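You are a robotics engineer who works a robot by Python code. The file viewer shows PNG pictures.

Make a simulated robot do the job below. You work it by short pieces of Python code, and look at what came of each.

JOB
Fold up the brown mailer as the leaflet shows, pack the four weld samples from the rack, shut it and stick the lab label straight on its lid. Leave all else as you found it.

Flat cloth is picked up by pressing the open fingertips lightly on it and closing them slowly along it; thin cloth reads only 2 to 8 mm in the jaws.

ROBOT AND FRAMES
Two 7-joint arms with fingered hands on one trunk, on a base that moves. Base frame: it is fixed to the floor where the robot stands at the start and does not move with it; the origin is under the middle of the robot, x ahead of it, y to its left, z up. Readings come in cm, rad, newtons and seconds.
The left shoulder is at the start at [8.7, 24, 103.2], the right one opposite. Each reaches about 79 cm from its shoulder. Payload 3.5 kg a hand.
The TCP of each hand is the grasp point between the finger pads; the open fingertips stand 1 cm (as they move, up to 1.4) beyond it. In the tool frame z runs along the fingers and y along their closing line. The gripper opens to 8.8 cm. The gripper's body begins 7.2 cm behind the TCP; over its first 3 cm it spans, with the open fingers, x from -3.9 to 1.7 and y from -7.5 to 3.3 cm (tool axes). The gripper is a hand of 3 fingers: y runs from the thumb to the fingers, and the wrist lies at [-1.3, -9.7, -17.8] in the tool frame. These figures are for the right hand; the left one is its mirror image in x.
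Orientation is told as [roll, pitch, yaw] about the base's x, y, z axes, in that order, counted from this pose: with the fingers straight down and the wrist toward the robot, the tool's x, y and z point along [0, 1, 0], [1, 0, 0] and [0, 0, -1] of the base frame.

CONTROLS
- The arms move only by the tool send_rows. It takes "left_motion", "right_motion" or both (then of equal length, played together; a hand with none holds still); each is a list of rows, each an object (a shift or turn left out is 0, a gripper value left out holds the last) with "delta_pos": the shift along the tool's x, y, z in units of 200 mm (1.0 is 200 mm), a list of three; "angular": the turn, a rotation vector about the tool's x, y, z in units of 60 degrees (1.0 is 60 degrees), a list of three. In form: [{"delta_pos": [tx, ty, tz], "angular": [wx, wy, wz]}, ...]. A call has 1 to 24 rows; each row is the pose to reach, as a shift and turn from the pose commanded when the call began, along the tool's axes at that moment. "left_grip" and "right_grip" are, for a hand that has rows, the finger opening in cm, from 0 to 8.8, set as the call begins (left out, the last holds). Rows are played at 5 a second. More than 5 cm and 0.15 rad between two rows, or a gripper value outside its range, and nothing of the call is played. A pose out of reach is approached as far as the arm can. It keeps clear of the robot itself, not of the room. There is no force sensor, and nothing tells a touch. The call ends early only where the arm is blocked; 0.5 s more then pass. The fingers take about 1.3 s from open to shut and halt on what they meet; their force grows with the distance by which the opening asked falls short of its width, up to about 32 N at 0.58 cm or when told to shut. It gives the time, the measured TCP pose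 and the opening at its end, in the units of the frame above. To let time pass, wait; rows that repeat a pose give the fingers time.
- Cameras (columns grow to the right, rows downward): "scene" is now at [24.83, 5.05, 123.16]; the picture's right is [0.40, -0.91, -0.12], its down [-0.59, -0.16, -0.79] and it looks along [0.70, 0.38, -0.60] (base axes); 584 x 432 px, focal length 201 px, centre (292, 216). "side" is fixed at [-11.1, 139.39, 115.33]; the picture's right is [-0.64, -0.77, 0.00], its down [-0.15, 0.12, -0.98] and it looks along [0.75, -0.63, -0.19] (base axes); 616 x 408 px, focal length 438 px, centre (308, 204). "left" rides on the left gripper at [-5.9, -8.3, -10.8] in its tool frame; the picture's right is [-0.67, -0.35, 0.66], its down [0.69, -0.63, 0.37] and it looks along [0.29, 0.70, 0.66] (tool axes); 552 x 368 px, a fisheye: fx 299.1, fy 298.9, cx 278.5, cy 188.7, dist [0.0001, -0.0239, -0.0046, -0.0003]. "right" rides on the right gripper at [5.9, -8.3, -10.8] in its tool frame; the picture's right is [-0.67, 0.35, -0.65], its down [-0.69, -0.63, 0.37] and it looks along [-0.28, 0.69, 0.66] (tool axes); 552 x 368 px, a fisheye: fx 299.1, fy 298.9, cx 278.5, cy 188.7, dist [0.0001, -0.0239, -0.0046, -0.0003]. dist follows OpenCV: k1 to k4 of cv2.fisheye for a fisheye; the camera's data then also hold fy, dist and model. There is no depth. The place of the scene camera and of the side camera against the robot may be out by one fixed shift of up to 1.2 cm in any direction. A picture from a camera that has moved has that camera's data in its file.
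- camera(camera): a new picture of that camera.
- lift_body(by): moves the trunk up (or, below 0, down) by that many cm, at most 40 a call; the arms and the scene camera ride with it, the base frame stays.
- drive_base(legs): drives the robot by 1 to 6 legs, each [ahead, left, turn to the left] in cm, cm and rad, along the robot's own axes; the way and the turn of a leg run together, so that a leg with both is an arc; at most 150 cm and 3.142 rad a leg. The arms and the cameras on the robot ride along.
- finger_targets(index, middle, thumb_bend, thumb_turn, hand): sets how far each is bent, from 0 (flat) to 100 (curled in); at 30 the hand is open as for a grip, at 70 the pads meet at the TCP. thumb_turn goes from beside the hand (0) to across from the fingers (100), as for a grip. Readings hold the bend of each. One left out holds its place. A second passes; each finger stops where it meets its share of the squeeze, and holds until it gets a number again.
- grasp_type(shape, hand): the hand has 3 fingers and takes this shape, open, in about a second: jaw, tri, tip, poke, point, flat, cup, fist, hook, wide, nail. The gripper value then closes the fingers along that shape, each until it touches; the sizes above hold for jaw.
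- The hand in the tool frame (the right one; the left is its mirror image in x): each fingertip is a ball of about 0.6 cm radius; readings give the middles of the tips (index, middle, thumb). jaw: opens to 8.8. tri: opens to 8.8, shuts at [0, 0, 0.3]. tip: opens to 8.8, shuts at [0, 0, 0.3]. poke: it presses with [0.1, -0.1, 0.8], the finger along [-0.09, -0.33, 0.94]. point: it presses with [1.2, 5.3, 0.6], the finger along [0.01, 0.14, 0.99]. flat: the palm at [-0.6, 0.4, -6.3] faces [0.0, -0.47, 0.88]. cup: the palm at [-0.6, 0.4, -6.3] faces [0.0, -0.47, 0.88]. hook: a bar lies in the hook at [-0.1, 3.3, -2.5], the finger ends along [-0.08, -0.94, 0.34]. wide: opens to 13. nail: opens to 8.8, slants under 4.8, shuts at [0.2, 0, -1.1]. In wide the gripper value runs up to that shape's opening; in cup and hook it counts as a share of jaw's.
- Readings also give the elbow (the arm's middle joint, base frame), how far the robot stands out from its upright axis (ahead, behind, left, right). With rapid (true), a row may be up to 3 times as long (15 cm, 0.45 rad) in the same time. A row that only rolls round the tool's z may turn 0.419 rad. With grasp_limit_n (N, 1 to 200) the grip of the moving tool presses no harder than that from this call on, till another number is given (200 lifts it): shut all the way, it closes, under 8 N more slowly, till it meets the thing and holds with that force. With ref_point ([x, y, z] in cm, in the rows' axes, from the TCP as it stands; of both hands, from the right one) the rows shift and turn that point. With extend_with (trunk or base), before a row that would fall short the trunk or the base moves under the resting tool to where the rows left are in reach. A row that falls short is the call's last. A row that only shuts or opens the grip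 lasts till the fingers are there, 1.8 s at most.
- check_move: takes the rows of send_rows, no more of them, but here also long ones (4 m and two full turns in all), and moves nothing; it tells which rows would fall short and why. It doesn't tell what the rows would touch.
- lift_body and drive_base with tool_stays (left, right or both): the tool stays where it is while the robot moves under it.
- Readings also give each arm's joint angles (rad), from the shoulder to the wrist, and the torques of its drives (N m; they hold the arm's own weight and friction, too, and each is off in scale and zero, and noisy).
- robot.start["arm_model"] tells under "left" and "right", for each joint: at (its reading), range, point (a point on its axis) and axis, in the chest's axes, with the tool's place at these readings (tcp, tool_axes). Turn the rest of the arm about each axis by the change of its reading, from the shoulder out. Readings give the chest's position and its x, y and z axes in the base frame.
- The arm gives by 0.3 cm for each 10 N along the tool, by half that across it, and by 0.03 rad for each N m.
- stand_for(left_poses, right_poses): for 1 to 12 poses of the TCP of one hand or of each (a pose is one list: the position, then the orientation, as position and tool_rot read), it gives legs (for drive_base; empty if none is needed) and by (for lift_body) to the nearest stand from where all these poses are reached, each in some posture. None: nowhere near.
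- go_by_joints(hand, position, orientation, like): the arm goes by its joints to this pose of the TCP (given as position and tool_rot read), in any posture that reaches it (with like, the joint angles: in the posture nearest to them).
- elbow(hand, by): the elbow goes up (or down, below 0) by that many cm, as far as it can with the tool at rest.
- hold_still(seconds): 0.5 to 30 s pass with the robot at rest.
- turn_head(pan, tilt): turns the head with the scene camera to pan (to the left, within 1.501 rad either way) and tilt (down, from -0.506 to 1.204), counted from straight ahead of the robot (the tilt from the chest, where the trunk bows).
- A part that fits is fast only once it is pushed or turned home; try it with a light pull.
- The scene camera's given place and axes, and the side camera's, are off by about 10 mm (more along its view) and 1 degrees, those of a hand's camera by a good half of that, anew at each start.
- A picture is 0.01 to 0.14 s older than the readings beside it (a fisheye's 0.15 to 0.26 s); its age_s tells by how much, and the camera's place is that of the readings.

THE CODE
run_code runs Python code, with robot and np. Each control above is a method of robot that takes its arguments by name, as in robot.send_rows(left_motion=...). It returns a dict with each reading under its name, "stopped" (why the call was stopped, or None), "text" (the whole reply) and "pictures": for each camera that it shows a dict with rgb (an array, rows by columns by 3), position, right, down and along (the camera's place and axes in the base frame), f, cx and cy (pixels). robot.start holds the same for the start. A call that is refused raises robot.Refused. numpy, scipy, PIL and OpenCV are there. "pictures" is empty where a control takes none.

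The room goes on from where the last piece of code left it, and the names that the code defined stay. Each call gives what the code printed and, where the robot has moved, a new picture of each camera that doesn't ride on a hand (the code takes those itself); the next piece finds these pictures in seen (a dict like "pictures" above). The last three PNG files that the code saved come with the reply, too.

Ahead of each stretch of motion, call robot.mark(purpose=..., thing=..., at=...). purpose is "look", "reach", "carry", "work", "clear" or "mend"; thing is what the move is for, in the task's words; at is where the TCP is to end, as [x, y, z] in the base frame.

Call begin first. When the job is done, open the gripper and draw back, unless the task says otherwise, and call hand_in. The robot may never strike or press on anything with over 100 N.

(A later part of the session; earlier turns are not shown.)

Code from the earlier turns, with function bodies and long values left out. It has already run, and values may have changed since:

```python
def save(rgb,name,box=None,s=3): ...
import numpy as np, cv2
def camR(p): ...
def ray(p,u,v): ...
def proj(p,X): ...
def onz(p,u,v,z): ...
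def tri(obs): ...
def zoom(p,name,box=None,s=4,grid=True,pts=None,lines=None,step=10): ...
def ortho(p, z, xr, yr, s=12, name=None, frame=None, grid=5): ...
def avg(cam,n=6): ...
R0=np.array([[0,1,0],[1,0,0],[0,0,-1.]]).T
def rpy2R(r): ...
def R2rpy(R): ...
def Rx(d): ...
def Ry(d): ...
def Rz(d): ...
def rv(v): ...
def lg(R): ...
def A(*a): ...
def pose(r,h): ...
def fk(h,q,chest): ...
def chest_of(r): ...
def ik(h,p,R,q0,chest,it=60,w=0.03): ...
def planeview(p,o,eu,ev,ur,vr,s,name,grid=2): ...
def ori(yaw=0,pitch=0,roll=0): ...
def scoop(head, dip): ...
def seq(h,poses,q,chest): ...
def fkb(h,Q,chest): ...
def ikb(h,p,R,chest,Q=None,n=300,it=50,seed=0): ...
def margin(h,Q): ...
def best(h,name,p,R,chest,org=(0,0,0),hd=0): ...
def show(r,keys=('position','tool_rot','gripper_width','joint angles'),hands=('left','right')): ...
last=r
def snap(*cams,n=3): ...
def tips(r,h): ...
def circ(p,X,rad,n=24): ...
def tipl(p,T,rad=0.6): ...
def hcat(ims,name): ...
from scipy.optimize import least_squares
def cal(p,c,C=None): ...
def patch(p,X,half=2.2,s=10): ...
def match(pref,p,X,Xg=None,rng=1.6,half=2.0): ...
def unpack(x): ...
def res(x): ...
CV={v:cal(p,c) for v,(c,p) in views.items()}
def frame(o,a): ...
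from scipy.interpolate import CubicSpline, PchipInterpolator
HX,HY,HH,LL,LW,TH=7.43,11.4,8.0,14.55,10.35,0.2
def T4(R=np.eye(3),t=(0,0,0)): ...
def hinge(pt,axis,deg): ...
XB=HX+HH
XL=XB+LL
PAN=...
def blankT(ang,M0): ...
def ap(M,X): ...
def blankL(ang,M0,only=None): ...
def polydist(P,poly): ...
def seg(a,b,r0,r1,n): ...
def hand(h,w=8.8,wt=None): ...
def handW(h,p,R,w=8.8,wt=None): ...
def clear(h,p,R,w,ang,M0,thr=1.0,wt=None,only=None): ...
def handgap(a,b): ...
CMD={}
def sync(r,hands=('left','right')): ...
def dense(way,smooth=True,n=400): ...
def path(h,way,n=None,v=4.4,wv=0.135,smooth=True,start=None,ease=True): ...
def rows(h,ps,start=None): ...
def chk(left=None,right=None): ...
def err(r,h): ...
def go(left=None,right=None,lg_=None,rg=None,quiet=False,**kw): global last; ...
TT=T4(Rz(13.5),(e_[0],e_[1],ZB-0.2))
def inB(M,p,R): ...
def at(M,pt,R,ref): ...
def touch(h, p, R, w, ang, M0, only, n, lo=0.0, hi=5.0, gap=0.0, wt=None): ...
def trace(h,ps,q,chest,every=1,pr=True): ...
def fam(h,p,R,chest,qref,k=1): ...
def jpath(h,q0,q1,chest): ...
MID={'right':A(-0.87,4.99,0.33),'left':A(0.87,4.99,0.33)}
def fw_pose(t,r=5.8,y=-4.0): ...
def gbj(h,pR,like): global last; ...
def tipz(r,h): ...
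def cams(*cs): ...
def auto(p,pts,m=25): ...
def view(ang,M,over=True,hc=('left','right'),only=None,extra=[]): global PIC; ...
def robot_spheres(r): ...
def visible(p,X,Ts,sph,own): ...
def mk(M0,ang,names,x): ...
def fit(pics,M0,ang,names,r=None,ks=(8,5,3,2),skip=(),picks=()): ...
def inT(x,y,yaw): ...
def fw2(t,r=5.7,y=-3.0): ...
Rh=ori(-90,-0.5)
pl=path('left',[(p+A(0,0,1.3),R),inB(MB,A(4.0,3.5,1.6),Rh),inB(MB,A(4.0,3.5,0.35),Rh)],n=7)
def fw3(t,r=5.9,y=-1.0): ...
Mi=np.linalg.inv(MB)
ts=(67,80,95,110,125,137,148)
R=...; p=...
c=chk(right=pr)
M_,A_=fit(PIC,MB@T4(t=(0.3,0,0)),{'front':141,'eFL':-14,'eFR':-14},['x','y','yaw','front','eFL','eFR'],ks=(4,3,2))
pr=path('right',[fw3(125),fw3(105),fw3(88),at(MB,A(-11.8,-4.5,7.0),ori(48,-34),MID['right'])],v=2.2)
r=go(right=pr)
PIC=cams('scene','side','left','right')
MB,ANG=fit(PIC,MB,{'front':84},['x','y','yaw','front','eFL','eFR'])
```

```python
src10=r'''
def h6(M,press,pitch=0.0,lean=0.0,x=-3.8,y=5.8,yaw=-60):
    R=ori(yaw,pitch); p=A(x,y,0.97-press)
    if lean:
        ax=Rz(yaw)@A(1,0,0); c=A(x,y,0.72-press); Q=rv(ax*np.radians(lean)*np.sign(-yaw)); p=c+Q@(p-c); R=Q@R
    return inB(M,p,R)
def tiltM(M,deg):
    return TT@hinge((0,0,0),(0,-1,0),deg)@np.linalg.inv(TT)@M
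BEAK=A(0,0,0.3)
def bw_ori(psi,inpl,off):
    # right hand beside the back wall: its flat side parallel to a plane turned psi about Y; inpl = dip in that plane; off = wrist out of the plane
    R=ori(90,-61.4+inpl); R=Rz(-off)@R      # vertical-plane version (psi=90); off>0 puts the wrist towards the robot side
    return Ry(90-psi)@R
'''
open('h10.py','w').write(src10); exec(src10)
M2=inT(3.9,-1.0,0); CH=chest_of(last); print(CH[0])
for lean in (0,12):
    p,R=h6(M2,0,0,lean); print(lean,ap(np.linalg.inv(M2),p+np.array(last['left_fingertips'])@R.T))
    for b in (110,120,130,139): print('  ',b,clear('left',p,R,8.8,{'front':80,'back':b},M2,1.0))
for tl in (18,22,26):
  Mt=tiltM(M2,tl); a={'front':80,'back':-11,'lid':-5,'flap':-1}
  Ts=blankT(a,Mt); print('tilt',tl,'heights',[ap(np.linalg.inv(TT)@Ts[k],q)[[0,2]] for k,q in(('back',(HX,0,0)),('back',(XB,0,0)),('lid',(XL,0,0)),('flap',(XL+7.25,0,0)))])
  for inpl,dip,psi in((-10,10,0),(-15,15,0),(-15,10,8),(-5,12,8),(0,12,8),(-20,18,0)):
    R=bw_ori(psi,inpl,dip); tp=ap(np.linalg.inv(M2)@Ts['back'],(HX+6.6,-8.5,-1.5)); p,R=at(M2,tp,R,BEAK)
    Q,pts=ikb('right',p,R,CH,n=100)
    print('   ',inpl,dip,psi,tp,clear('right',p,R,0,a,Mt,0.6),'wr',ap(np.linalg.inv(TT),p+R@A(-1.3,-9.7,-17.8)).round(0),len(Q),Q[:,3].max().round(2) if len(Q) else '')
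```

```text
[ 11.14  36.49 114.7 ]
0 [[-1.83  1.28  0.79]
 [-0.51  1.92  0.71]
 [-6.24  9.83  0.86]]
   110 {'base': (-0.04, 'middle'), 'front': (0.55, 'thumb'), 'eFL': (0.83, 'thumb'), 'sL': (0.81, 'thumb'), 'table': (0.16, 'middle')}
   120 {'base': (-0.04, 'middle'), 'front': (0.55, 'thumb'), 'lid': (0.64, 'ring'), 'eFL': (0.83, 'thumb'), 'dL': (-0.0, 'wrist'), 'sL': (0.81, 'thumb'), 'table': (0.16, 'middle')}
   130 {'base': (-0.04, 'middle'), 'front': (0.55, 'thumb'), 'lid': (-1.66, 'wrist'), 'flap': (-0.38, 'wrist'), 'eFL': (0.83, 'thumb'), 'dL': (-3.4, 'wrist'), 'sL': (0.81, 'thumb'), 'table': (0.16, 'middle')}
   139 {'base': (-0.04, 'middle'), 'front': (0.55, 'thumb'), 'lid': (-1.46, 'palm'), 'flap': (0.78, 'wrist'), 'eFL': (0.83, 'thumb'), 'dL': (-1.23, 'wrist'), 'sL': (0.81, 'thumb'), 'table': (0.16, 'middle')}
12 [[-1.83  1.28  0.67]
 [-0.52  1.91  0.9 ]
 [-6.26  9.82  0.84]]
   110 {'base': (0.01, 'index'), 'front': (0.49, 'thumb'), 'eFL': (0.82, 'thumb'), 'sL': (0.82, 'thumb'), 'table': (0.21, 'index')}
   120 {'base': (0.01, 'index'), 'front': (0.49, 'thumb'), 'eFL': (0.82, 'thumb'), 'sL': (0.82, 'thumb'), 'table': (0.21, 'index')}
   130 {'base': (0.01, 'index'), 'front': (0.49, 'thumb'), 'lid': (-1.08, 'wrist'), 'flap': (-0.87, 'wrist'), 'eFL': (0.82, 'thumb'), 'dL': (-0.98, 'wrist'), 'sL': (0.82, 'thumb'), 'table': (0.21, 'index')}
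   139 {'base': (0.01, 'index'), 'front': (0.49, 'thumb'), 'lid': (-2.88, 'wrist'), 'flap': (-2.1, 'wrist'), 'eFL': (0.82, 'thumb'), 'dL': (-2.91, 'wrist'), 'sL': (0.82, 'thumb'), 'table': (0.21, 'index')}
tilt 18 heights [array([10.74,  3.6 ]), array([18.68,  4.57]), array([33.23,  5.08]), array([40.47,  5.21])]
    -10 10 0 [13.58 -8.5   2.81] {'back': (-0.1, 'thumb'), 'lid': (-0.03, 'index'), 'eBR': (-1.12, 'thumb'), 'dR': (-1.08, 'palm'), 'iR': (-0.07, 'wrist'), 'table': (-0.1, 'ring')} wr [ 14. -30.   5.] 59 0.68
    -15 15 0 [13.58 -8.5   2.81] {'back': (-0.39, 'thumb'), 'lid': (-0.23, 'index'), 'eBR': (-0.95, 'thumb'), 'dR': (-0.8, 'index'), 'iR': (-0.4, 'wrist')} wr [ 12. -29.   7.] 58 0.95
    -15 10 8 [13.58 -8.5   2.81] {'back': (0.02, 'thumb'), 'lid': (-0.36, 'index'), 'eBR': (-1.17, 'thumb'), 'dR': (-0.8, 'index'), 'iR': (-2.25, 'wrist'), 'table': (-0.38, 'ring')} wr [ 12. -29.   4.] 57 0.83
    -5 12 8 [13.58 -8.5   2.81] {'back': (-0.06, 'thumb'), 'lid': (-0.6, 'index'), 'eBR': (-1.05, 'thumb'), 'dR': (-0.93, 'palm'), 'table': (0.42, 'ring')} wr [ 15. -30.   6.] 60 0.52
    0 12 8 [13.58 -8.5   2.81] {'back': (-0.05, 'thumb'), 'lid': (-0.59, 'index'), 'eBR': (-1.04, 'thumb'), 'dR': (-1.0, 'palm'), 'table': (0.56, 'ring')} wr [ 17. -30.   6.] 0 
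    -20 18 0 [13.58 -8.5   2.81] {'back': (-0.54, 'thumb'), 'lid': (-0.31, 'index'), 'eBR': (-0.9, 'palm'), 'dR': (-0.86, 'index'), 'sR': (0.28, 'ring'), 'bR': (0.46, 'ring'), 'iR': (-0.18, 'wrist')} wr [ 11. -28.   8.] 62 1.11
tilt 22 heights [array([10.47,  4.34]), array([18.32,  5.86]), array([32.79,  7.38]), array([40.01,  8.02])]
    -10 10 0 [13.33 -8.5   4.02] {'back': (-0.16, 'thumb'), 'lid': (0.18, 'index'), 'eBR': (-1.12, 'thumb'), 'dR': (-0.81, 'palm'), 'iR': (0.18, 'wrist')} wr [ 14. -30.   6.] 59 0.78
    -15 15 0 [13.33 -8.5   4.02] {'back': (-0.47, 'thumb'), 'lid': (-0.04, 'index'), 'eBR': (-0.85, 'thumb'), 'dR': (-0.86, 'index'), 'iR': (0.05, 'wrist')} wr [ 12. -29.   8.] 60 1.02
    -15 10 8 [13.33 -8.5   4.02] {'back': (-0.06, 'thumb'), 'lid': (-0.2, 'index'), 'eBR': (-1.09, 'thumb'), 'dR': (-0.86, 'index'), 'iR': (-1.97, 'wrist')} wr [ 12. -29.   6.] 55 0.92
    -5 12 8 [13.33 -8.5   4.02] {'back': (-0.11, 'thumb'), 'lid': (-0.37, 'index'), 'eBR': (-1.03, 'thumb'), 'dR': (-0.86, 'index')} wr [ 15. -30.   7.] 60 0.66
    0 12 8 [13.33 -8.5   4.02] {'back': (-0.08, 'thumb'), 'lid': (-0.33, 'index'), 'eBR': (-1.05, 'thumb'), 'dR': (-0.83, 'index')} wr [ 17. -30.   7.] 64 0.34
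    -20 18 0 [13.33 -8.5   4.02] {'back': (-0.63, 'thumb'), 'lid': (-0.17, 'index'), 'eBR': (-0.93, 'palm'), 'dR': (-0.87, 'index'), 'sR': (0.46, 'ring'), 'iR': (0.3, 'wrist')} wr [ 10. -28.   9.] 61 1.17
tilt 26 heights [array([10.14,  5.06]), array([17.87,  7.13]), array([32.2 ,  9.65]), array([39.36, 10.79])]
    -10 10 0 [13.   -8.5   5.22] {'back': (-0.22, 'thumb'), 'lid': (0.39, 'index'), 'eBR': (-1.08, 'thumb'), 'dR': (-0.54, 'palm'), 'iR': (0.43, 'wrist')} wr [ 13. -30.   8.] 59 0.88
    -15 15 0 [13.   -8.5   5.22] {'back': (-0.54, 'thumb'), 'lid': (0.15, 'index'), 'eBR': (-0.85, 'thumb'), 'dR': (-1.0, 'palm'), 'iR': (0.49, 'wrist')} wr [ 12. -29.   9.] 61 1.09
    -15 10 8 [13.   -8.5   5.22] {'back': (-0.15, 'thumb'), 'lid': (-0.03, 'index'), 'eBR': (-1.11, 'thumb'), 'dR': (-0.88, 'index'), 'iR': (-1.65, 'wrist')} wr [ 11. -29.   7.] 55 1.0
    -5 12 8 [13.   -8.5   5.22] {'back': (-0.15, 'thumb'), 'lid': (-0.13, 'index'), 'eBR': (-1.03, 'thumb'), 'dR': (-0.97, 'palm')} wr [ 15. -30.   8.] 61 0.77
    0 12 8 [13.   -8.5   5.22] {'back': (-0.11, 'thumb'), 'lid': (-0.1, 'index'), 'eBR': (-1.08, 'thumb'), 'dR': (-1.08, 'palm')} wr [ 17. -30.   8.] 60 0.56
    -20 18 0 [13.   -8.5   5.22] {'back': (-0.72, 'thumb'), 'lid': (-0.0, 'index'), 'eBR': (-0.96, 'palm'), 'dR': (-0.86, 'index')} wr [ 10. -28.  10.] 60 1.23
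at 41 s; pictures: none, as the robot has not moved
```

```python
src11=r'''
def dists(h,p,R,w,ang,M0,Ts=None,wt=None,panels=None):
    C,r,N=handW(h,p,R,w,wt); Ts=Ts or blankT(ang,M0); out={}
    for k,(a,b,c,poly) in PAN.items():
        if panels and k not in panels: continue
        out[k]=polydist(ap(np.linalg.inv(Ts[k]),C),poly)-r
    Ct=ap(np.linalg.inv(TT),C); out['table']=np.hypot(np.maximum(-Ct[:,0],0),np.maximum(np.maximum(Ct[:,2],-3.6-Ct[:,2]),0))-r
    return out,C,r,N
TI={'index':12,'middle':25,'thumb':38}
def shoulder(h,chest): return chest[0]+chest[1]@A(3.0,24 if h=='left' else -24,0.1)
def opt(h,guess,w,ang,M0,tgt,chest,marg=0.35,wr=3.0,free=(),other=None,reach=57.0,wp=(3,3,3),allow={}):
    # tgt: list of (digit, panel, local xyz of the tip centre)
    Ts=blankT(ang,M0); p0,R_=guess; sh=shoulder(h,chest); S,N=hand(h,w)
    def ps(x): R=rv(x[3:])@R_; return p0+x[:3],R
    def rs(x):
        p,R=ps(x); D,C,r,N=dists(h,p,R,w,ang,M0,Ts); o=[]
        for t in tgt:
            dg,pn,loc=t[:3]; ww=np.array(t[3] if len(t)>3 else wp); o.append((ap(np.linalg.inv(Ts[pn]),C[TI[dg]])-loc)*ww)
        for k,d in D.items():
            m=np.full(len(d),allow.get(k,marg),float)
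            if k in free:
                for i in TI.values(): m[i-3:i+1]=0
            o.append(np.minimum(d-m,0)*1.5)
        wrist=p+R@A(1.3 if h=='left' else -1.3,-9.7,-17.8); o.append([max(0,np.linalg.norm(wrist-sh)-reach)*2])
        if other is not None:
            C2,r2,_=other; o.append(np.minimum((np.linalg.norm(C[:,None]-C2[None],axis=-1)-r[:,None]-r2[None]).min(1)-1.5,0))
        o.append(x[3:]*wr); return np.concatenate(o)
    so=least_squares(rs,np.zeros(6),x_scale=[1,1,1,.1,.1,.1],max_nfev=40); return ps(so.x)
def desc(h,p,R,M):
    Rl=M[:3,:3].T@R; z=Rl[:,2]; return 'head %.0f dip %.0f y'%(np.degrees(np.arctan2(z[1],z[0])),-np.degrees(np.arcsin(z[2]))),Rl[:,1].round(2),'wr',ap(np.linalg.inv(TT),p+R@A(1.3 if h=='left' else -1.3,-9.7,-17.8)).round(0)
'''
open('h11.py','w').write(src11); exec(src11)
def scoop(head,dip): return Rz(head)@Ry(-(90-dip))@Rz(180)@R0
CH2=(CH[0]+TT[:3,0]*6.5,CH[1])
stages=[(15,-10,9.6),(12,2,9.4),(7,17,9.0),(2,33,8.6),(0,50,8.2),(0,70,7.8),(0,90,7.6),(0,105,7.5),(0,120,7.5),(0,130,7.5),(0,138,7.5)]
BW=[]
for tl,ph,r_ in stages:
    Mt=tiltM(M2,tl); a={'front':80,'back':ph,'lid':-4 if ph<5 else 0}; Phi=tl+ph
    psi=np.interp(Phi,[0,80,138],[0,80,102]); R=Ry(-psi)@scoop(np.interp(Phi,[0,60],[90,95]),np.interp(Phi,[0,40,138],[-3,-16,-20]))
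    Ts=blankT(a,Mt); tp=ap(np.linalg.inv(M2)@Ts['back'],(HX+r_,-8.8,-0.7)); g=at(M2,tp,R,MID['right'])
    p,R=opt('right',g,8.0,a,Mt,[('middle','back',A(HX+r_,-8.8,-0.7),(1,2,5))],CH2,free=('back','lid'),marg=0.25)
    BW.append((p,R)); C,_,_=handW('right',p,R,8.0)
    print(tl,ph,ap(np.linalg.inv(Ts['back']),C[[12,25]]).ravel()-A(HX,0,0,HX,0,0),*desc('right',p,R,M2),clear('right',p,R,8.0,a,Mt,0.4))
```

```text
15 -10 [10.64 -8.93  0.13  9.5  -8.77 -0.63] head 92 dip -3 y [ 0.59  0.07 -0.8 ] wr [ 12. -29.  13.] {'lid': (-0.37, 'index'), 'eBR': (0.2, 'middle'), 'dR': (-0.15, 'index')}
12 2 [10.47 -8.9   0.14  9.32 -8.77 -0.62] head 94 dip -3 y [ 0.71  0.09 -0.7 ] wr [ 11. -29.  13.] {'lid': (-0.37, 'index'), 'eBR': (0.21, 'middle'), 'dR': (-0.13, 'index')}
7 17 [ 9.95 -8.79  0.24  8.85 -8.75 -0.59] head 98 dip 1 y [ 0.85  0.11 -0.52] wr [ 10. -29.  12.] {'back': (0.35, 'middle'), 'lid': (-0.44, 'index'), 'eBR': (0.15, 'middle'), 'dR': (-0.16, 'index')}
2 33 [ 9.97 -8.87 -0.8   8.6  -8.79 -0.72] head 104 dip -16 y [ 0.47  0.35 -0.81] wr [ 16. -32.  11.] {'back': (0.26, 'middle'), 'lid': (0.04, 'middle'), 'dR': (0.18, 'index')}
0 50 [ 9.58 -8.85 -0.79  8.2  -8.79 -0.71] head 108 dip -11 y [ 0.66  0.36 -0.66] wr [ 13. -32.  12.] {'back': (0.06, 'middle'), 'lid': (0.03, 'middle'), 'dR': (0.18, 'index')}
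0 70 [ 9.18 -8.83 -0.78  7.8  -8.79 -0.71] head 112 dip -4 y [ 0.85  0.36 -0.39] wr [  9. -32.  11.] {'back': (0.03, 'middle'), 'lid': (0.06, 'middle'), 'eBR': (0.33, 'palm'), 'dR': (0.18, 'index')}
0 90 [ 8.98 -8.82 -0.86  7.61 -8.8  -0.7 ] head 110 dip 3 y [ 0.93  0.33 -0.15] wr [  5. -32.  10.] {'back': (0.02, 'middle'), 'lid': (0.12, 'middle'), 'eBR': (0.24, 'palm'), 'dR': (0.22, 'index')}
0 105 [ 8.85 -8.82 -1.06  7.52 -8.8  -0.7 ] head 110 dip 6 y [ 0.94  0.33 -0.04] wr [  3. -32.  10.] {'back': (0.02, 'middle'), 'lid': (0.17, 'middle'), 'eBR': (0.24, 'palm')}
0 120 [ 8.77 -8.82 -1.27  7.51 -8.8  -0.7 ] head 109 dip 7 y [0.94 0.34 0.05] wr [  1. -32.   8.] {'back': (0.02, 'middle'), 'lid': (0.17, 'middle'), 'eBR': (0.24, 'palm')}
0 130 [ 8.7  -8.82 -1.4   7.51 -8.8  -0.7 ] head 109 dip 8 y [0.93 0.34 0.11] wr [ -0. -32.   7.] {'back': (0.02, 'middle'), 'lid': (0.18, 'middle'), 'eBR': (0.24, 'palm')}
0 138 [ 8.63 -8.83 -1.5   7.51 -8.8  -0.7 ] head 109 dip 9 y [0.92 0.34 0.16] wr [ -1. -32.   6.] {'back': (0.02, 'middle'), 'lid': (0.18, 'middle'), 'eBR': (0.24, 'palm')}
at 41 s; pictures: none, as the robot has not moved
```

```python
a=zoom(CV['S1'],'t.png',(385,175,460,232),9); b=zoom(CV['R0'],'t.png',(175,45,275,150),6.5)
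hcat([a,b],'a.png')
a=zoom(CV['D'],'t.png',(395,190,460,232),10); b=zoom(CV['L0'],'t.png',(335,0,430,70),7.5)
hcat([a,b],'b.png'); import os; os.remove('t.png')
```

```text
at 41 s; pictures: a.png, b.png
```

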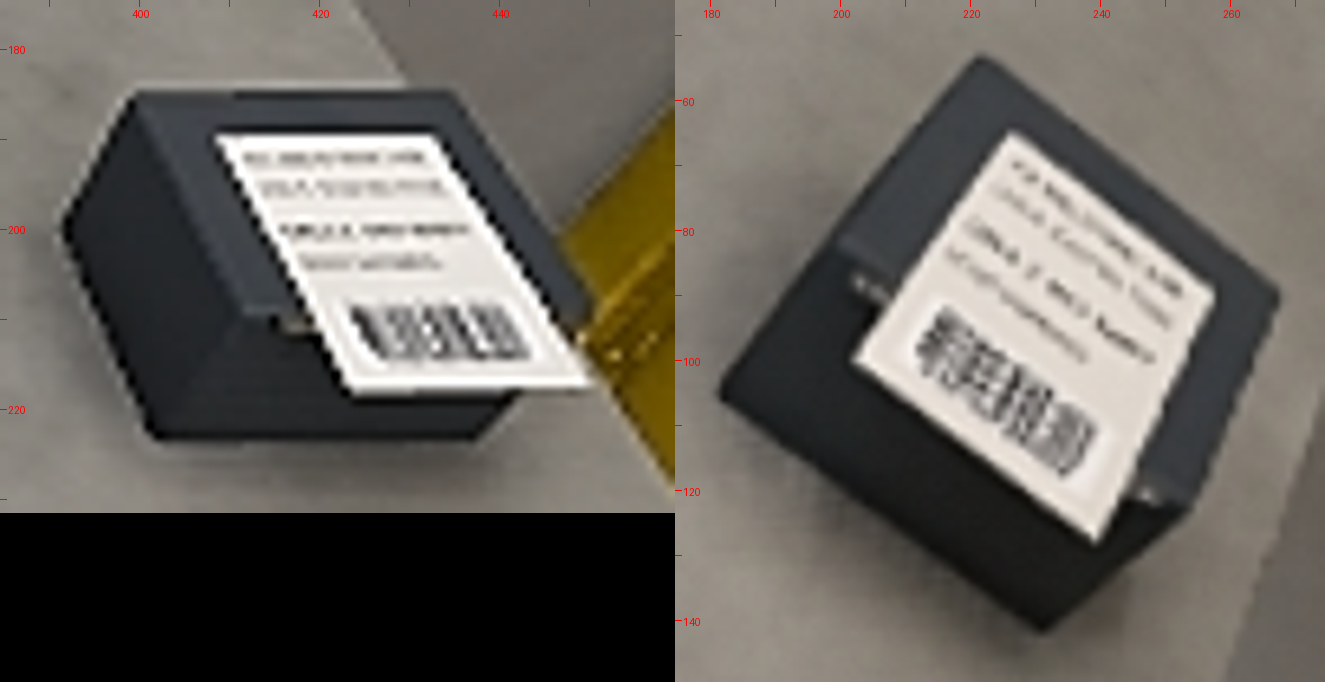

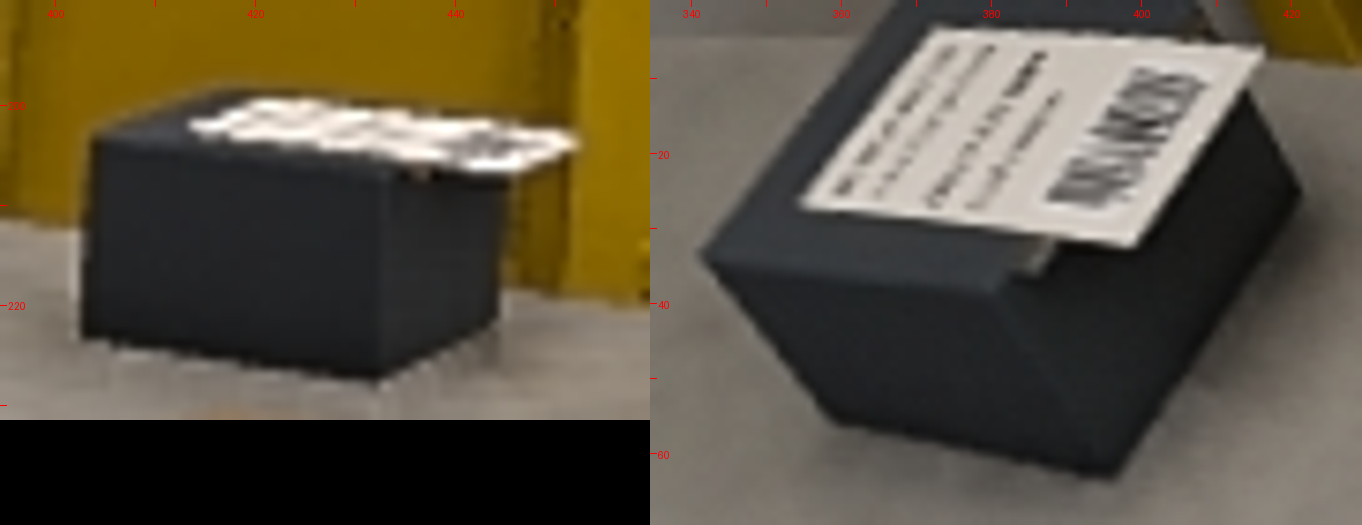

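```python
def px(box,s,X,Y,x0=0): return box[0]+(X-x0)/s-0.5, box[1]+Y/s-0.5
s1=lambda X,Y:(CV['S1'],*px((385,175),9,X,Y)); r0=lambda X,Y:(CV['R0'],*px((175,45),6.5,X,Y,675)); d0_=lambda X,Y:(CV['D'],*px((395,190),10,X,Y)); l0=lambda X,Y:(CV['L0'],*px((335,0),7.5,X,Y,650))
TTi=np.linalg.inv(TT)
LAB={}
for k,o in {'labBL':[s1(214,134),r0(1011,129),d0_(185,127),l0(799,206)],'labBR':[s1(434,134),r0(1217,289),d0_(268,98),l0(932,28)],
 'labFL':[s1(350,393),r0(852,360),d0_(495,168),l0(1136,246)],'labFR':[s1(600,390),r0(1097,544),d0_(583,142),l0(1266,46)],
 'dBL':[s1(134,91),r0(981,52),d0_(90,136),l0(698,254)],'dFL':[s1(244,315),r0(836,240),d0_(385,165),l0(997,288)],'dBR':[s1(453,90),r0(1283,293)],'dFLb':[s1(152,442),r0(717,395),d0_(382,382),l0(1117,479)]}.items():
    X,e=tri(o); LAB[k]=ap(TTi,X); print(k,LAB[k],e)
def dispgap(C,r):
    Ct=ap(TTi,C); lo=A(8.5,-49,0); hi=A(22.5,-37,7.8); return (np.linalg.norm(np.maximum(np.maximum(lo-Ct,Ct-hi),0),axis=1)-r).min()
M2=inT(3.9,4.5,0); CH2=(CH[0]+TT[:3,0]*6.5+TT[:3,1]*5,CH[1])
def bwpose(tl,ph,r_,psi,head,dip,y=-8.8,gap=0.0,M=None):
    M=M2 if M is None else M
    Mt=tiltM(M,tl); a={'front':80,'back':ph}; Ts=blankT(a,Mt)
    R=Rz(head-90)@Ry(-psi)@scoop(90,0); z=R[:,2]; R=rv(np.cross(z,[0,0,-1])*np.radians(dip))@R
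    return at(M,ap(np.linalg.inv(M)@Ts['back'],(HX+r_,y,-0.7-gap)),R,MID['right'])
for args in [(15,-10,9.3,3,100,-14),(10,8,9.0,14,102,-15),(4,28,8.6,28,105,-15),(0,50,8.2,46,108,-11),(0,70,7.8,65,111,-4),(0,90,7.6,81,110,3),(0,105,7.5,88,110,6),(0,120,7.5,93,109,8),(0,138,7.5,99,109,11)]:
    p,R=bwpose(*args); Mt=tiltM(M2,args[0]); a={'front':80,'back':args[1]}
    print(args,*desc('right',p,R,M2),clear('right',p,R,8.0,a,Mt,0.4),'disp %.1f'%dispgap(*handW('right',p,R,8)[:2]))
```

```text
labBL [ 19.63 -38.87   7.38] [0.19, 0.12, 0.09, 0.21]
labBR [ 19.66 -46.63   7.35] [0.19, 0.23, 0.15, 0.12]
labFL [  8.37 -38.91   7.08] [0.15, 0.2, 0.37, 0.31]
labFR [  8.2  -46.71   7.09] [0.28, 0.26, 0.21, 0.13]
dBL [ 22.25 -36.88   7.14] [0.19, 0.18, 0.17, 0.12]
dFL [ 11.49 -36.81   7.17] [0.06, 0.17, 0.24, 0.35]
dBR [ 21.81 -48.44   7.51] [0.03, 0.03]
dFLb [ 11.45 -36.82  -0.03] [0.16, 0.15, 0.13, 0.2]
(15, -10, 9.3, 3, 100, -14) head 100 dip -14 y [ 0.01  0.25 -0.97] wr [ 23. -25.  13.] {'lid': (-0.47, 'index'), 'dR': (-0.9, 'index')} disp 8.5
(10, 8, 9.0, 14, 102, -15) head 102 dip -15 y [ 0.18  0.3  -0.94] wr [ 20. -26.  13.] {'back': (0.39, 'middle'), 'lid': (-0.39, 'middle'), 'dR': (-0.42, 'index')} disp 8.1
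(4, 28, 8.6, 28, 105, -15) head 105 dip -15 y [ 0.39  0.34 -0.85] wr [ 17. -26.  12.] {'back': (0.02, 'middle'), 'lid': (-0.39, 'middle'), 'dR': (-0.23, 'index')} disp 7.4
(0, 50, 8.2, 46, 108, -11) head 108 dip -11 y [ 0.64  0.35 -0.68] wr [ 13. -26.  12.] {'back': (-0.31, 'middle'), 'lid': (-0.39, 'middle'), 'dR': (-0.22, 'index')} disp 7.2
(0, 70, 7.8, 65, 111, -4) head 111 dip -4 y [ 0.84  0.35 -0.42] wr [  9. -26.  12.] {'back': (-0.39, 'middle'), 'lid': (-0.35, 'middle'), 'eBR': (0.23, 'palm'), 'dR': (-0.21, 'index')} disp 7.0
(0, 90, 7.6, 81, 110, 3) head 110 dip 3 y [ 0.93  0.33 -0.16] wr [  4. -26.  11.] {'back': (-0.39, 'middle'), 'lid': (-0.23, 'middle'), 'eBR': (0.08, 'palm'), 'dR': (-0.18, 'index')} disp 7.5
(0, 105, 7.5, 88, 110, 6) head 110 dip 6 y [ 0.94  0.34 -0.03] wr [  2. -26.  10.] {'back': (-0.38, 'middle'), 'lid': (-0.19, 'middle'), 'eBR': (0.12, 'palm'), 'dR': (0.05, 'index')} disp 8.2
(0, 120, 7.5, 93, 109, 8) head 109 dip 8 y [0.94 0.33 0.05] wr [  0. -26.   8.] {'back': (-0.36, 'middle'), 'lid': (-0.22, 'middle'), 'eBR': (0.2, 'palm'), 'dR': (0.32, 'index')} disp 9.3
(0, 138, 7.5, 99, 109, 11) head 109 dip 11 y [0.92 0.35 0.15] wr [ -1. -26.   6.] {'back': (-0.31, 'middle'), 'lid': (-0.23, 'middle'), 'eBR': (0.37, 'palm'), 'dR': (0.37, 'middle')} disp 10.3
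at 41 s; pictures: none, as the robot has not moved
```

```python
WB=7.5
def tipref(h,w,d='middle'): return hand(h,w)[0][TI[d],:3]
def bwpose(tl,ph,r_,psi,head,dip,y=-8.8,gap=0.0,M=None):
    M=M2 if M is None else M
    Mt=tiltM(M,tl); a={'front':80,'back':ph}; Ts=blankT(a,Mt)
    R=Rz(head-90)@Ry(-psi)@scoop(90,0); z=R[:,2]; ax=np.cross(z,[0,0,-1]); R=rv(ax/np.linalg.norm(ax)*np.radians(dip))@R
    return at(M,ap(np.linalg.inv(M)@Ts['back'],(HX+r_,y,-0.7-gap)),R,tipref('right',WB))
BWA=[(15,-10,9.3,3,100,-16),(10,8,9.0,14,102,-15),(4,28,8.6,28,104,-14),(0,50,8.2,46,106,-11),(0,70,7.8,65,108,-4),(0,90,7.6,81,108,3),(0,105,7.5,88,108,6),(0,120,7.5,93,107,8),(0,138,7.5,99,107,11)]
for args in BWA:
    p,R=bwpose(*args); Mt=tiltM(M2,args[0]); a={'front':80,'back':args[1]}
    print(args,clear('right',p,R,WB,a,Mt,0.5))
ent=[at(M2,A(18.3,-21,5.5),Rz(0)@scoop(92,14),tipref('right',WB)),at(M2,A(17.9,-16.5,1.7),scoop(95,2),tipref('right',WB)),at(M2,A(17.2,-12.5,1.8),scoop(98,-9),tipref('right',WB)),at(M2,A(16.4,-8.8,2.2),scoop(100,-15),tipref('right',WB))]
Mt=tiltM(M2,15); a={'front':80,'back':-10,'lid':-4}
for p,R in path('right',ent[1:],start=ent[0],v=1.5): print(ap(np.linalg.inv(M2),p+R@tipref('right',WB)),clear('right',p,R,WB,a,Mt,0.6),'disp %.1f'%dispgap(*handW('right',p,R,WB)[:2]))
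shift=TT[:3,0]*6.5+TT[:3,1]*5
s0=(CMD['right'][0]+shift+A(0,0,0),CMD['right'][1])
via=at(M2,A(2,-27,13),Ry(-80)@scoop(70,10),tipref('right',WB))
pa=path('right',[via,ent[0]],start=CMD['right']); print(len(pa))
qs=trace('right',pa+path('right',ent[1:]+[bwpose(*x) for x in BWA[1:]],start=ent[0]),np.array(last['right_joint angles']),CH2,every=3)
print('left'); Lp=[h6(inT(12.7,-1.9,-1.8),0),h6(M2,0),h6(M2,0,0,12),h6(tiltM(M2,15),0,0,12)]
trace('left',path('left',Lp),np.array(last['left_joint angles']),CH2,every=3); print(ap(TTi,handW('left',*Lp[-1])[0][handW('left',*Lp[-1])[2]=='cam']))
```

```text
(15, -10, 9.3, 3, 100, -16) {'lid': (0.02, 'middle'), 'dR': (-0.31, 'palm')}
(10, 8, 9.0, 14, 102, -15) {'lid': (0.02, 'middle'), 'dR': (0.04, 'palm')}
(4, 28, 8.6, 28, 104, -14) {'back': (0.24, 'middle'), 'lid': (0.02, 'middle'), 'dR': (0.23, 'index')}
(0, 50, 8.2, 46, 106, -11) {'back': (0.05, 'middle'), 'lid': (0.02, 'middle'), 'eBR': (0.39, 'palm'), 'dR': (0.23, 'index')}
(0, 70, 7.8, 65, 108, -4) {'back': (0.02, 'middle'), 'lid': (0.05, 'middle'), 'eBR': (0.11, 'palm'), 'dR': (0.2, 'index')}
(0, 90, 7.6, 81, 108, 3) {'back': (0.02, 'middle'), 'lid': (0.13, 'middle'), 'eBR': (0.16, 'palm'), 'dR': (0.26, 'index')}
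(0, 105, 7.5, 88, 108, 6) {'back': (0.02, 'middle'), 'lid': (0.18, 'middle'), 'eBR': (0.24, 'palm'), 'dR': (0.48, 'index')}
(0, 120, 7.5, 93, 107, 8) {'back': (0.02, 'middle'), 'lid': (0.18, 'middle'), 'eBR': (0.3, 'palm')}
(0, 138, 7.5, 99, 107, 11) {'back': (0.02, 'middle'), 'lid': (0.18, 'middle'), 'eBR': (0.49, 'palm')}
[ 18.27 -20.55   4.93] {} disp 10.3
[ 18.21 -19.62   3.8 ] {} disp 9.8
[ 18.13 -18.59   2.74] {} disp 8.8
[ 18.   -17.33   1.89] {} disp 7.5
[ 17.79 -15.71   1.7 ] {} disp 6.6
[ 17.5  -14.04   1.74] {'table': (0.45, 'middle')} disp 6.0
[ 17.19 -12.46   1.8 ] {'table': (0.24, 'middle')} disp 6.0
[ 16.88 -10.97   1.93] {'table': (0.19, 'middle')} disp 6.6
[16.56 -9.52  2.11] {'dR': (0.13, 'palm'), 'table': (0.22, 'middle')} disp 7.4
[16.4 -8.8  2.2] {'dR': (-0.32, 'palm'), 'table': (0.25, 'middle')} disp 7.8
28
    0 e 0.0 0.00 [-0.27  0.69 -0.27  2.42  1.07 -0.62 -0.2 ] m 0.09 elb [-39. -39.  12.] wr [-14. -24.  14.]
    3 e 0.0 0.00 [-0.35  0.94 -0.14  2.35  1.95 -0.39 -0.61] m 0.17 elb [-39. -44.  18.] wr [-14. -30.  14.]
    6 e 0.0 0.00 [-0.37  0.59  0.14  2.21  2.29 -0.91 -0.36] m 0.31 elb [-42. -37.  12.] wr [-13. -35.  12.]
    9 e 0.0 0.00 [-0.3   0.32  0.31  2.1   2.41 -1.22  0.04] m 0.42 elb [-41. -30.   8.] wr [-13. -37.  10.]
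    12 e 0.0 0.00 [-0.24  0.17  0.41  2.05  2.4  -1.29  0.43] m 0.46 elb [-39. -27.   6.] wr [-13. -37.   9.]
    15 e 0.0 0.00 [-0.23  0.2   0.4   2.08  2.22 -1.17  0.88] m 0.43 elb [-39. -27.   6.] wr [-12. -37.  10.]
    18 e 0.0 0.00 [-0.15  0.48  0.3   2.11  1.94 -1.08  1.46] m 0.41 elb [-36. -35.   8.] wr [ -8. -37.  15.]
    21 e 0.0 0.00 [ 0.1   0.83  0.08  1.98  1.87 -1.15  1.96] m 0.53 elb [-27. -43.  14.] wr [  0. -37.  20.]
    24 e 0.0 0.00 [ 0.57  1.01 -0.34  1.65  2.07 -1.36  2.22] m 0.78 elb [-16. -44.  20.] wr [ 11. -34.  23.]
    27 e 0.0 0.00 [ 1.01  0.84 -0.66  1.11  2.29 -1.71  2.33] m 0.57 elb [ -6. -37.  24.] wr [ 22. -31.  24.]
    30 e 0.0 0.00 [ 0.93  0.55 -0.38  0.82  2.31 -1.85  2.11] m 0.55 elb [ -5. -31.  18.] wr [ 23. -29.  15.]
    33 e 0.0 0.00 [ 0.83  0.37 -0.1   0.92  2.24 -1.92  2.02] m 0.62 elb [ -7. -27.  14.] wr [ 22. -26.  12.]
    36 e 0.0 0.00 [ 0.61  0.34 -0.01  1.28  2.1  -1.73  1.74] m 0.74 elb [-13. -28.  10.] wr [ 16. -26.  12.]
    39 e 0.0 0.00 [ 0.43  0.29  0.04  1.54  2.01 -1.59  1.39] m 0.69 elb [-18. -28.   7.] wr [ 11. -26.  12.]
    42 e 0.0 0.00 [ 0.28  0.25  0.05  1.72  1.97 -1.48  1.  ] m 0.65 elb [-22. -27.   6.] wr [  6. -26.  11.]
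    45 e 0.0 0.00 [ 0.06  0.2   0.04  1.86  2.03 -1.43  0.48] m 0.61 elb [-29. -26.   5.] wr [ -1. -26.   8.]
    46 e 0.0 0.00 [ 0.04  0.21  0.02  1.85  2.06 -1.42  0.37] m 0.61 elb [-30. -27.   5.] wr [ -2. -26.   7.]
left
    0 e 0.0 0.00 [ 1.08  0.42 -0.92  1.27  1.76 -1.27 -0.41] m 0.82 elb [-3. 32. 20.] wr [17. 12. 18.]
    3 e 0.0 0.00 [ 0.97  0.57 -0.98  1.69  1.32 -1.17  0.28] m 0.82 elb [-5. 37. 18.] wr [ 9. 12. 19.]
    6 e 0.0 0.00 [ 0.74  0.81 -0.98  2.15  1.13 -1.23  0.65] m 0.36 elb [-11.  45.  17.] wr [-1. 18. 19.]
    9 e 0.0 0.00 [ 0.63  0.78 -1.05  2.34  0.73 -1.45  0.77] m 0.17 elb [-14.  45.  15.] wr [-8. 17. 18.]
    11 e 0.0 0.00 [ 0.5   0.76 -1.07  2.38  0.41 -1.39  0.71] m 0.13 elb [-17.  45.  13.] wr [-12.  17.  16.]
[[-14.13  13.76   7.53]
 [-13.44  13.75   7.96]
 [-12.16  13.6    8.59]
 [-10.88  13.44   9.22]
 [ -9.6   13.29   9.85]
 [-13.45  14.05  10.  ]]
at 41 s; pictures: none, as the robot has not moved
```

```python
ANG={'front':80.4}
E0=(ent[0][0]-shift+A(0,0,1.0),ent[0][1]); Mi=np.linalg.inv(MB)
v1=at(MB,A(-12.5,-14,11),ori(50,-45,-25),tipref('right',WB))
v2=at(MB,A(-7,-24,14),Ry(-85)@scoop(65,14),tipref('right',WB))
pr=path('right',[v1,v2,E0],wv=0.145); print(len(pr))
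p,R=CMD['left']
pl=path('left',[(p+A(0,0,1.8),R),h6(MB,-1.6,0,6),h6(MB,-1.0,0,10)],n=10)
for i,(p,R) in enumerate(pr):
    l=pl[min(i,len(pl)-1)]; print(i,ap(Mi,p).round(0),clear('right',p,R,8.8,ANG,MB,2.5),'disp %.1f'%dispgap(*handW('right',p,R,WB)[:2]),handgap((*l,8.8),(p,R,8.8))[0],clear('left',*l,8.8,ANG,MB,0.6) if i<10 else '')
r=robot.check_move(right_motion=rows('right',pr[1::2]+[pr[-1]])); print(r['text']); chk(left=pl);
```

```text
33
0 [-15.  -9.   5.] {'front': (2.43, 'middle')} disp 22.6 14.8 {}
1 [-15. -12.   6.] {} disp 22.4 16.3 {}
2 [-15. -14.   7.] {} disp 22.5 18.0 {}
3 [-15. -16.   8.] {} disp 21.0 19.1 {}
4 [-15. -18.  10.] {} disp 19.7 20.4 {}
5 [-15. -19.  11.] {} disp 19.0 21.7 {}
6 [-14. -20.  11.] {} disp 18.7 22.8 {}
7 [-14. -20.  12.] {} disp 18.3 23.6 {}
8 [-14. -21.  12.] {} disp 17.7 24.2 {}
9 [-14. -21.  13.] {} disp 17.0 25.0 {}
10 [-14. -22.  13.] {} disp 16.2 25.0 
11 [-14. -22.  13.] {} disp 15.2 25.1 
12 [-14. -22.  14.] {} disp 14.3 25.2 
13 [-13. -22.  14.] {} disp 13.4 25.3 
14 [-13. -23.  14.] {} disp 12.6 25.5 
15 [-13. -23.  15.] {} disp 11.8 25.8 
16 [-13. -23.  15.] {} disp 11.1 26.1 
17 [-13. -23.  15.] {} disp 10.4 26.4 
18 [-12. -24.  15.] {} disp 9.9 26.8 
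19 [-12. -24.  15.] {} disp 9.5 26.8 
20 [-11. -24.  15.] {} disp 9.1 26.5 
21 [-11. -24.  15.] {} disp 8.8 26.1 
22 [-10. -24.  15.] {} disp 8.5 25.6 
23 [ -9. -24.  15.] {} disp 7.9 25.0 
24 [ -8. -23.  15.] {} disp 7.2 24.3 
25 [ -6. -23.  14.] {} disp 6.7 23.7 
26 [ -5. -23.  14.] {} disp 6.4 23.1 
27 [ -3. -22.  14.] {} disp 6.3 22.6 
28 [ -2. -21.  13.] {} disp 6.4 22.1 
29 [ -0. -21.  13.] {} disp 6.8 21.7 
30 [  2. -20.  12.] {} disp 7.3 21.2 
31 [  3. -19.  11.] {} disp 7.8 20.9 
32 [  4. -19.  11.] {} disp 8.1 20.7 
right hand would fall short: row 15, 16, 17 (row 15: joint 3, 7 at its end (1 is at the shoulder); short by 2.1 cm and 0.192 rad; another posture of the arm reaches the last pose; with extend_with the robot looks for a place from which the rows are in reach)
right fingertips at the last pose, as now bent (base frame): [[71.7, 29.7, 86.2], [70.3, 29.4, 86.0], [70.6, 31.8, 95.8]]
every row is in reach
left fingertips at the last pose, as now bent (base frame): [[60.8, 49.0, 81.8], [61.9, 49.9, 82.0], [54.7, 56.5, 82.0]]
at 43 s; pictures: scene, side
```

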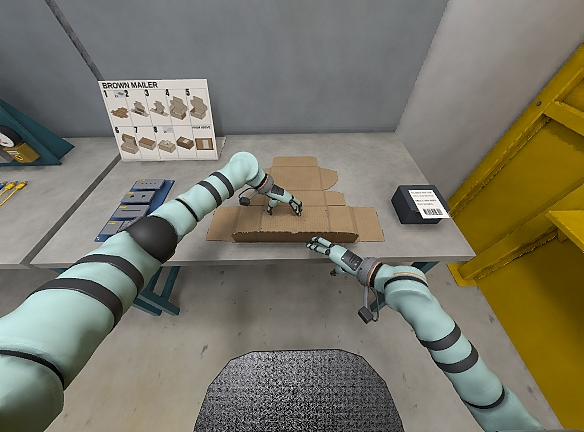

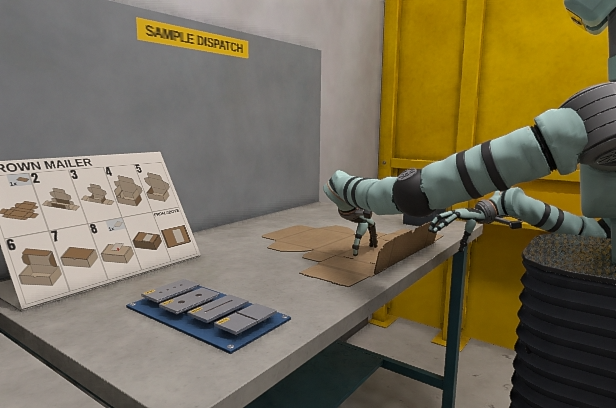

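```python
CH=chest_of(last)
def jway(h,qs,chest,n=8,p_start=None,p_end=None):
    qs=np.array(qs); s=np.r_[0,np.cumsum(np.linalg.norm(np.diff(qs,axis=0),axis=1))]
    t=np.linspace(0,s[-1],n+1); Q=CubicSpline(s,qs,bc_type='natural')(t) if len(qs)>2 else np.linspace(qs[0],qs[1],n+1)
    p,R,_,_=fkb(h,Q,chest); s0=p_start or CMD[h]; e0=p_end or (p[-1],R[-1]); out=[]
    for i in range(1,n+1):
        u=i/n; out.append((p[i]+(1-u)*(s0[0]-p[0])+u*(e0[0]-p[-1]),rv((1-u)*lg(s0[1]@R[0].T)+u*lg(e0[1]@R[-1].T))@R[i]))
    return out
q0=np.array(last['right_joint angles']); qE=fam('right',*E0,CH,A(.95,.7,-.4,1.1,2.2,-1.8,2.2)); print(qE)
qm=(q0+qE)/2+A(-0.15,0.35,0.05,0.2,0,0,0)
way=jway('right',[q0,qm,qE],CH,10,p_end=E0); pr=path('right',way,wv=0.145); print(len(pr))
for i,(p,R) in enumerate(pr): print(i,ap(Mi,p).round(0),clear('right',p,R,8.8,ANG,MB,2.5),'disp %.1f'%dispgap(*handW('right',p,R,WB)[:2]))
r=robot.check_move(right_motion=rows('right',pr[-24:] if len(pr)<=24 else pr[1::2]+[pr[-1]])); print(r['text'])
```

```text
[ 0.97  0.78 -0.48  1.12  2.22 -1.85  2.42]
21
0 [-15.  -8.   4.] {} disp 22.2
1 [-16.  -9.   2.] {} disp 20.7
2 [-16. -11.   1.] {'table': (1.3, 'middle')} disp 19.1
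3 [-16. -13.  -0.] {'front': (2.36, 'middle'), 'eFR': (2.2, 'middle'), 'table': (-0.37, 'middle')} disp 17.4
4 [-16. -14.  -1.] {'eFR': (1.71, 'middle'), 'sR': (2.43, 'middle'), 'table': (-0.61, 'middle')} disp 15.6
5 [-15. -16.  -2.] {'eFR': (1.11, 'middle'), 'sR': (1.51, 'middle'), 'table': (-0.67, 'middle')} disp 13.8
6 [-15. -18.  -2.] {'eFR': (0.57, 'middle'), 'sR': (0.55, 'middle'), 'bR': (0.98, 'middle'), 'iR': (1.3, 'middle'), 'table': (-0.69, 'middle')} disp 12.1
7 [-14. -20.  -2.] {'eFR': (1.54, 'index'), 'sR': (0.68, 'middle'), 'bR': (0.36, 'middle'), 'iR': (-0.08, 'middle'), 'table': (-0.72, 'middle')} disp 10.3
8 [-13. -21.  -1.] {'eFR': (2.41, 'index'), 'sR': (1.16, 'index'), 'bR': (0.87, 'index'), 'iR': (-0.57, 'middle'), 'table': (-0.75, 'middle')} disp 8.5
9 [-12. -23.  -1.] {'bR': (1.98, 'index'), 'iR': (-0.65, 'index'), 'table': (-0.75, 'middle')} disp 6.8
10 [-11. -24.  -0.] {'iR': (-0.61, 'middle'), 'table': (-0.75, 'middle')} disp 5.4
11 [ -9. -24.   0.] {'iR': (-0.79, 'middle'), 'table': (-0.72, 'middle')} disp 4.2
12 [ -8. -25.   1.] {'iR': (-0.72, 'index'), 'table': (-0.72, 'middle')} disp 3.3
13 [ -6. -25.   2.] {'iR': (-0.73, 'index'), 'table': (-0.68, 'middle')} disp 2.7
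14 [ -5. -25.   3.] {'iR': (-0.6, 'middle'), 'table': (-0.64, 'middle')} disp 2.2
15 [ -3. -24.   4.] {'iR': (-0.57, 'middle'), 'table': (-0.58, 'middle')} disp 2.4
16 [ -1. -23.   6.] {'iR': (0.21, 'middle'), 'table': (0.41, 'middle')} disp 3.1
17 [  1. -22.   7.] {'iR': (1.38, 'middle'), 'table': (1.58, 'middle')} disp 4.1
18 [  2. -21.   8.] {} disp 5.4
19 [  4. -20.  10.] {} disp 7.1
20 [  4. -19.  11.] {} disp 8.1
every row is in reach
right fingertips at the last pose, as now bent (base frame): [[71.7, 29.7, 86.2], [70.3, 29.4, 86.0], [70.6, 31.8, 95.8]]
at 46 s; pictures: scene, side
```

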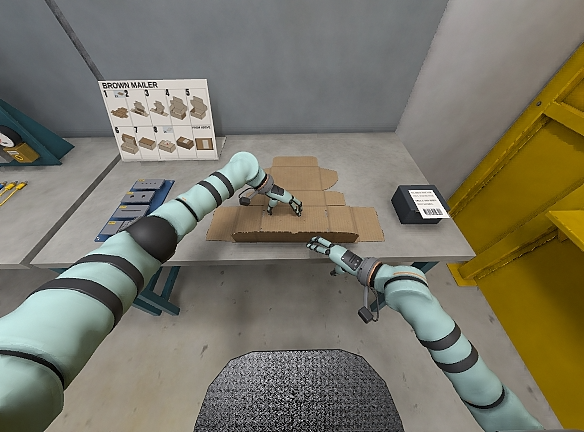

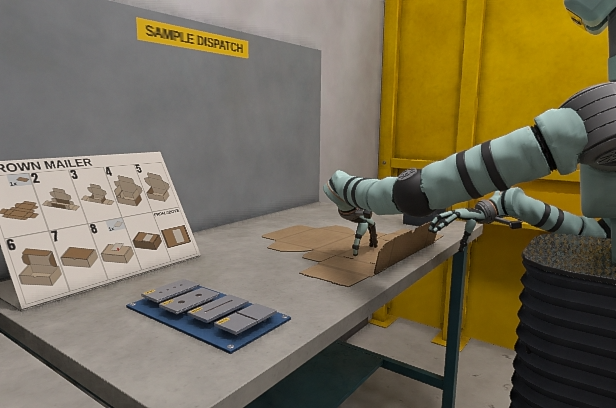

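```python
n=len(pr); u=(np.arange(n)+1)/n
zt=np.interp(u,[0,.15,.35,.6,.8,1],[4.5,6.5,10.5,12.5,12.5,ap(Mi,E0[0])[2]])
pr2=[(np.r_[p[:2],MB[2,3]+z],R) for (p,R),z in zip(pr,zt)]
bad=False
for i,(p,R) in enumerate(pr2):
    c=clear('right',p,R,8.8,ANG,MB,2.0); g=dispgap(*handW('right',p,R,WB)[:2])
    if c or g<4: print(i,ap(Mi,p).round(0),c,g); bad=bad or min([v[0] for v in c.values()]+[g])<0.8
c=chk(pl+[pl[-1]]*(n-len(pl)),pr2)
if not bad and 'every row is in reach' in c['text']:
    robot.mark(purpose='reach',thing='back wall of the brown mailer',at=[float(x) for x in E0[0]])
    r=go(pl,pr2,rg=WB); print(ap(TTi,r['right_elbow']),ap(TTi,r['left_elbow']))
```

```text
3 [-16. -13.   7.] {'front': (1.84, 'middle')} 19.096340471536458
4 [-16. -14.   8.] {'front': (1.92, 'middle'), 'eFR': (1.65, 'middle')} 18.19562397431037
5 [-15. -16.   9.] {'eFR': (1.41, 'middle')} 17.384456727637875
6 [-15. -18.  10.] {'eFR': (1.7, 'middle')} 16.599783781277957
every row is in reach
left fingertips at the last pose, as now bent (base frame): [[60.8, 49.0, 81.8], [61.9, 49.9, 82.0], [54.7, 56.5, 82.0]]
right fingertips at the last pose, as now bent (base frame): [[71.7, 29.7, 86.2], [70.3, 29.4, 86.0], [70.6, 31.8, 95.8]]
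left t 52.4 err [-0.05 -0.12  0.  ] [-0.11 -0.13  0.02] w 8.65 q [0.962, 0.709, -0.972, 1.785, 1.176, -1.157, 0.36] tips [[-0.55, 4.9, 0.18], [0.91, 5.01, 0.26], [-0.04, -5.11, 0.1]]
right t 52.4 err [ 0.05 -0.11 -0.12] [-0.2  -0.03  0.18] w 7.48 q [0.997, 0.853, -0.602, 1.164, 2.288, -1.761, 2.389] tips [[0.48, 4.26, 0.25], [-0.91, 4.21, 0.3], [0.04, -4.3, 0.18]]
[-12.25 -42.21  24.04] [-11.82  36.57  20.08]
at 52 s; pictures: scene, side
```

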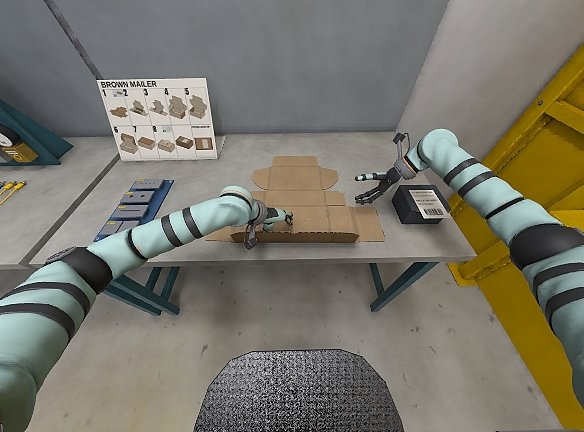

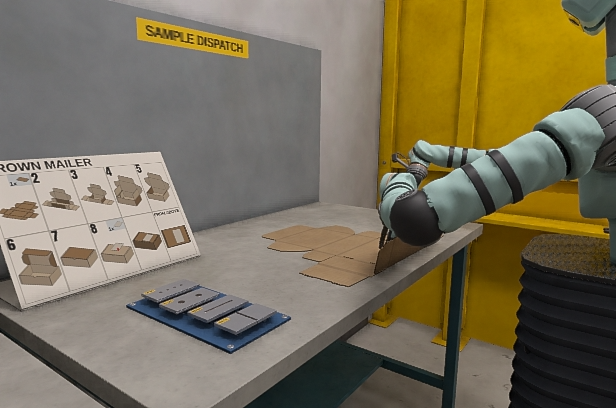

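```python
robot.mark(purpose='reach',thing='back wall of the brown mailer',at=[float(x) for x in E0[0]+shift])
r=robot.drive_base(legs=[[6.5,5.0,0]],tool_stays='left'); last=r; print(r['stopped'],r['robot x, y, heading'],ap(TTi,[*r['robot x, y, heading'][:2],0]),r['chest position'])
print(err(r,'left'), pose(r,'right')[0]-CMD['right'][0]-shift); show(r)
sync(r)
PIC=cams('scene','side','left','right')
MB,ANG=fit(PIC,MB,{'front':80},['x','y','yaw','front'])
view(ANG,MB,extra=[(ap(TT,[0,-30,0]),ap(TT,[0,30,0]))])
```

```text
None [15.07, 42.23, 0.236] [-35.07   3.49 -80.05] [16.53, 42.85, 114.5]
(array([-0.1 ,  0.  , -0.06]), array([-0.19, -0.05,  0.02])) [ 0.2  -0.05  0.04]
stopped: None clock 54.9
  left [57.79, 53.0, 82.06] [0.173, -0.003, -0.842] 8.65 [0.927, 0.611, -1.031, 1.962, 1.025, -1.335, 0.644]
  right [76.32, 36.88, 91.02] [0.001, 1.321, -1.294] 7.48 [0.997, 0.855, -0.602, 1.161, 2.288, -1.763, 2.386]
in T [12.7  -2.04  0.1 ] rpy [ 0.    0.   -1.72] {'front': 80.2} med 0.43
at 55 s; pictures: scene, side, a.png, b.png, c.png
```

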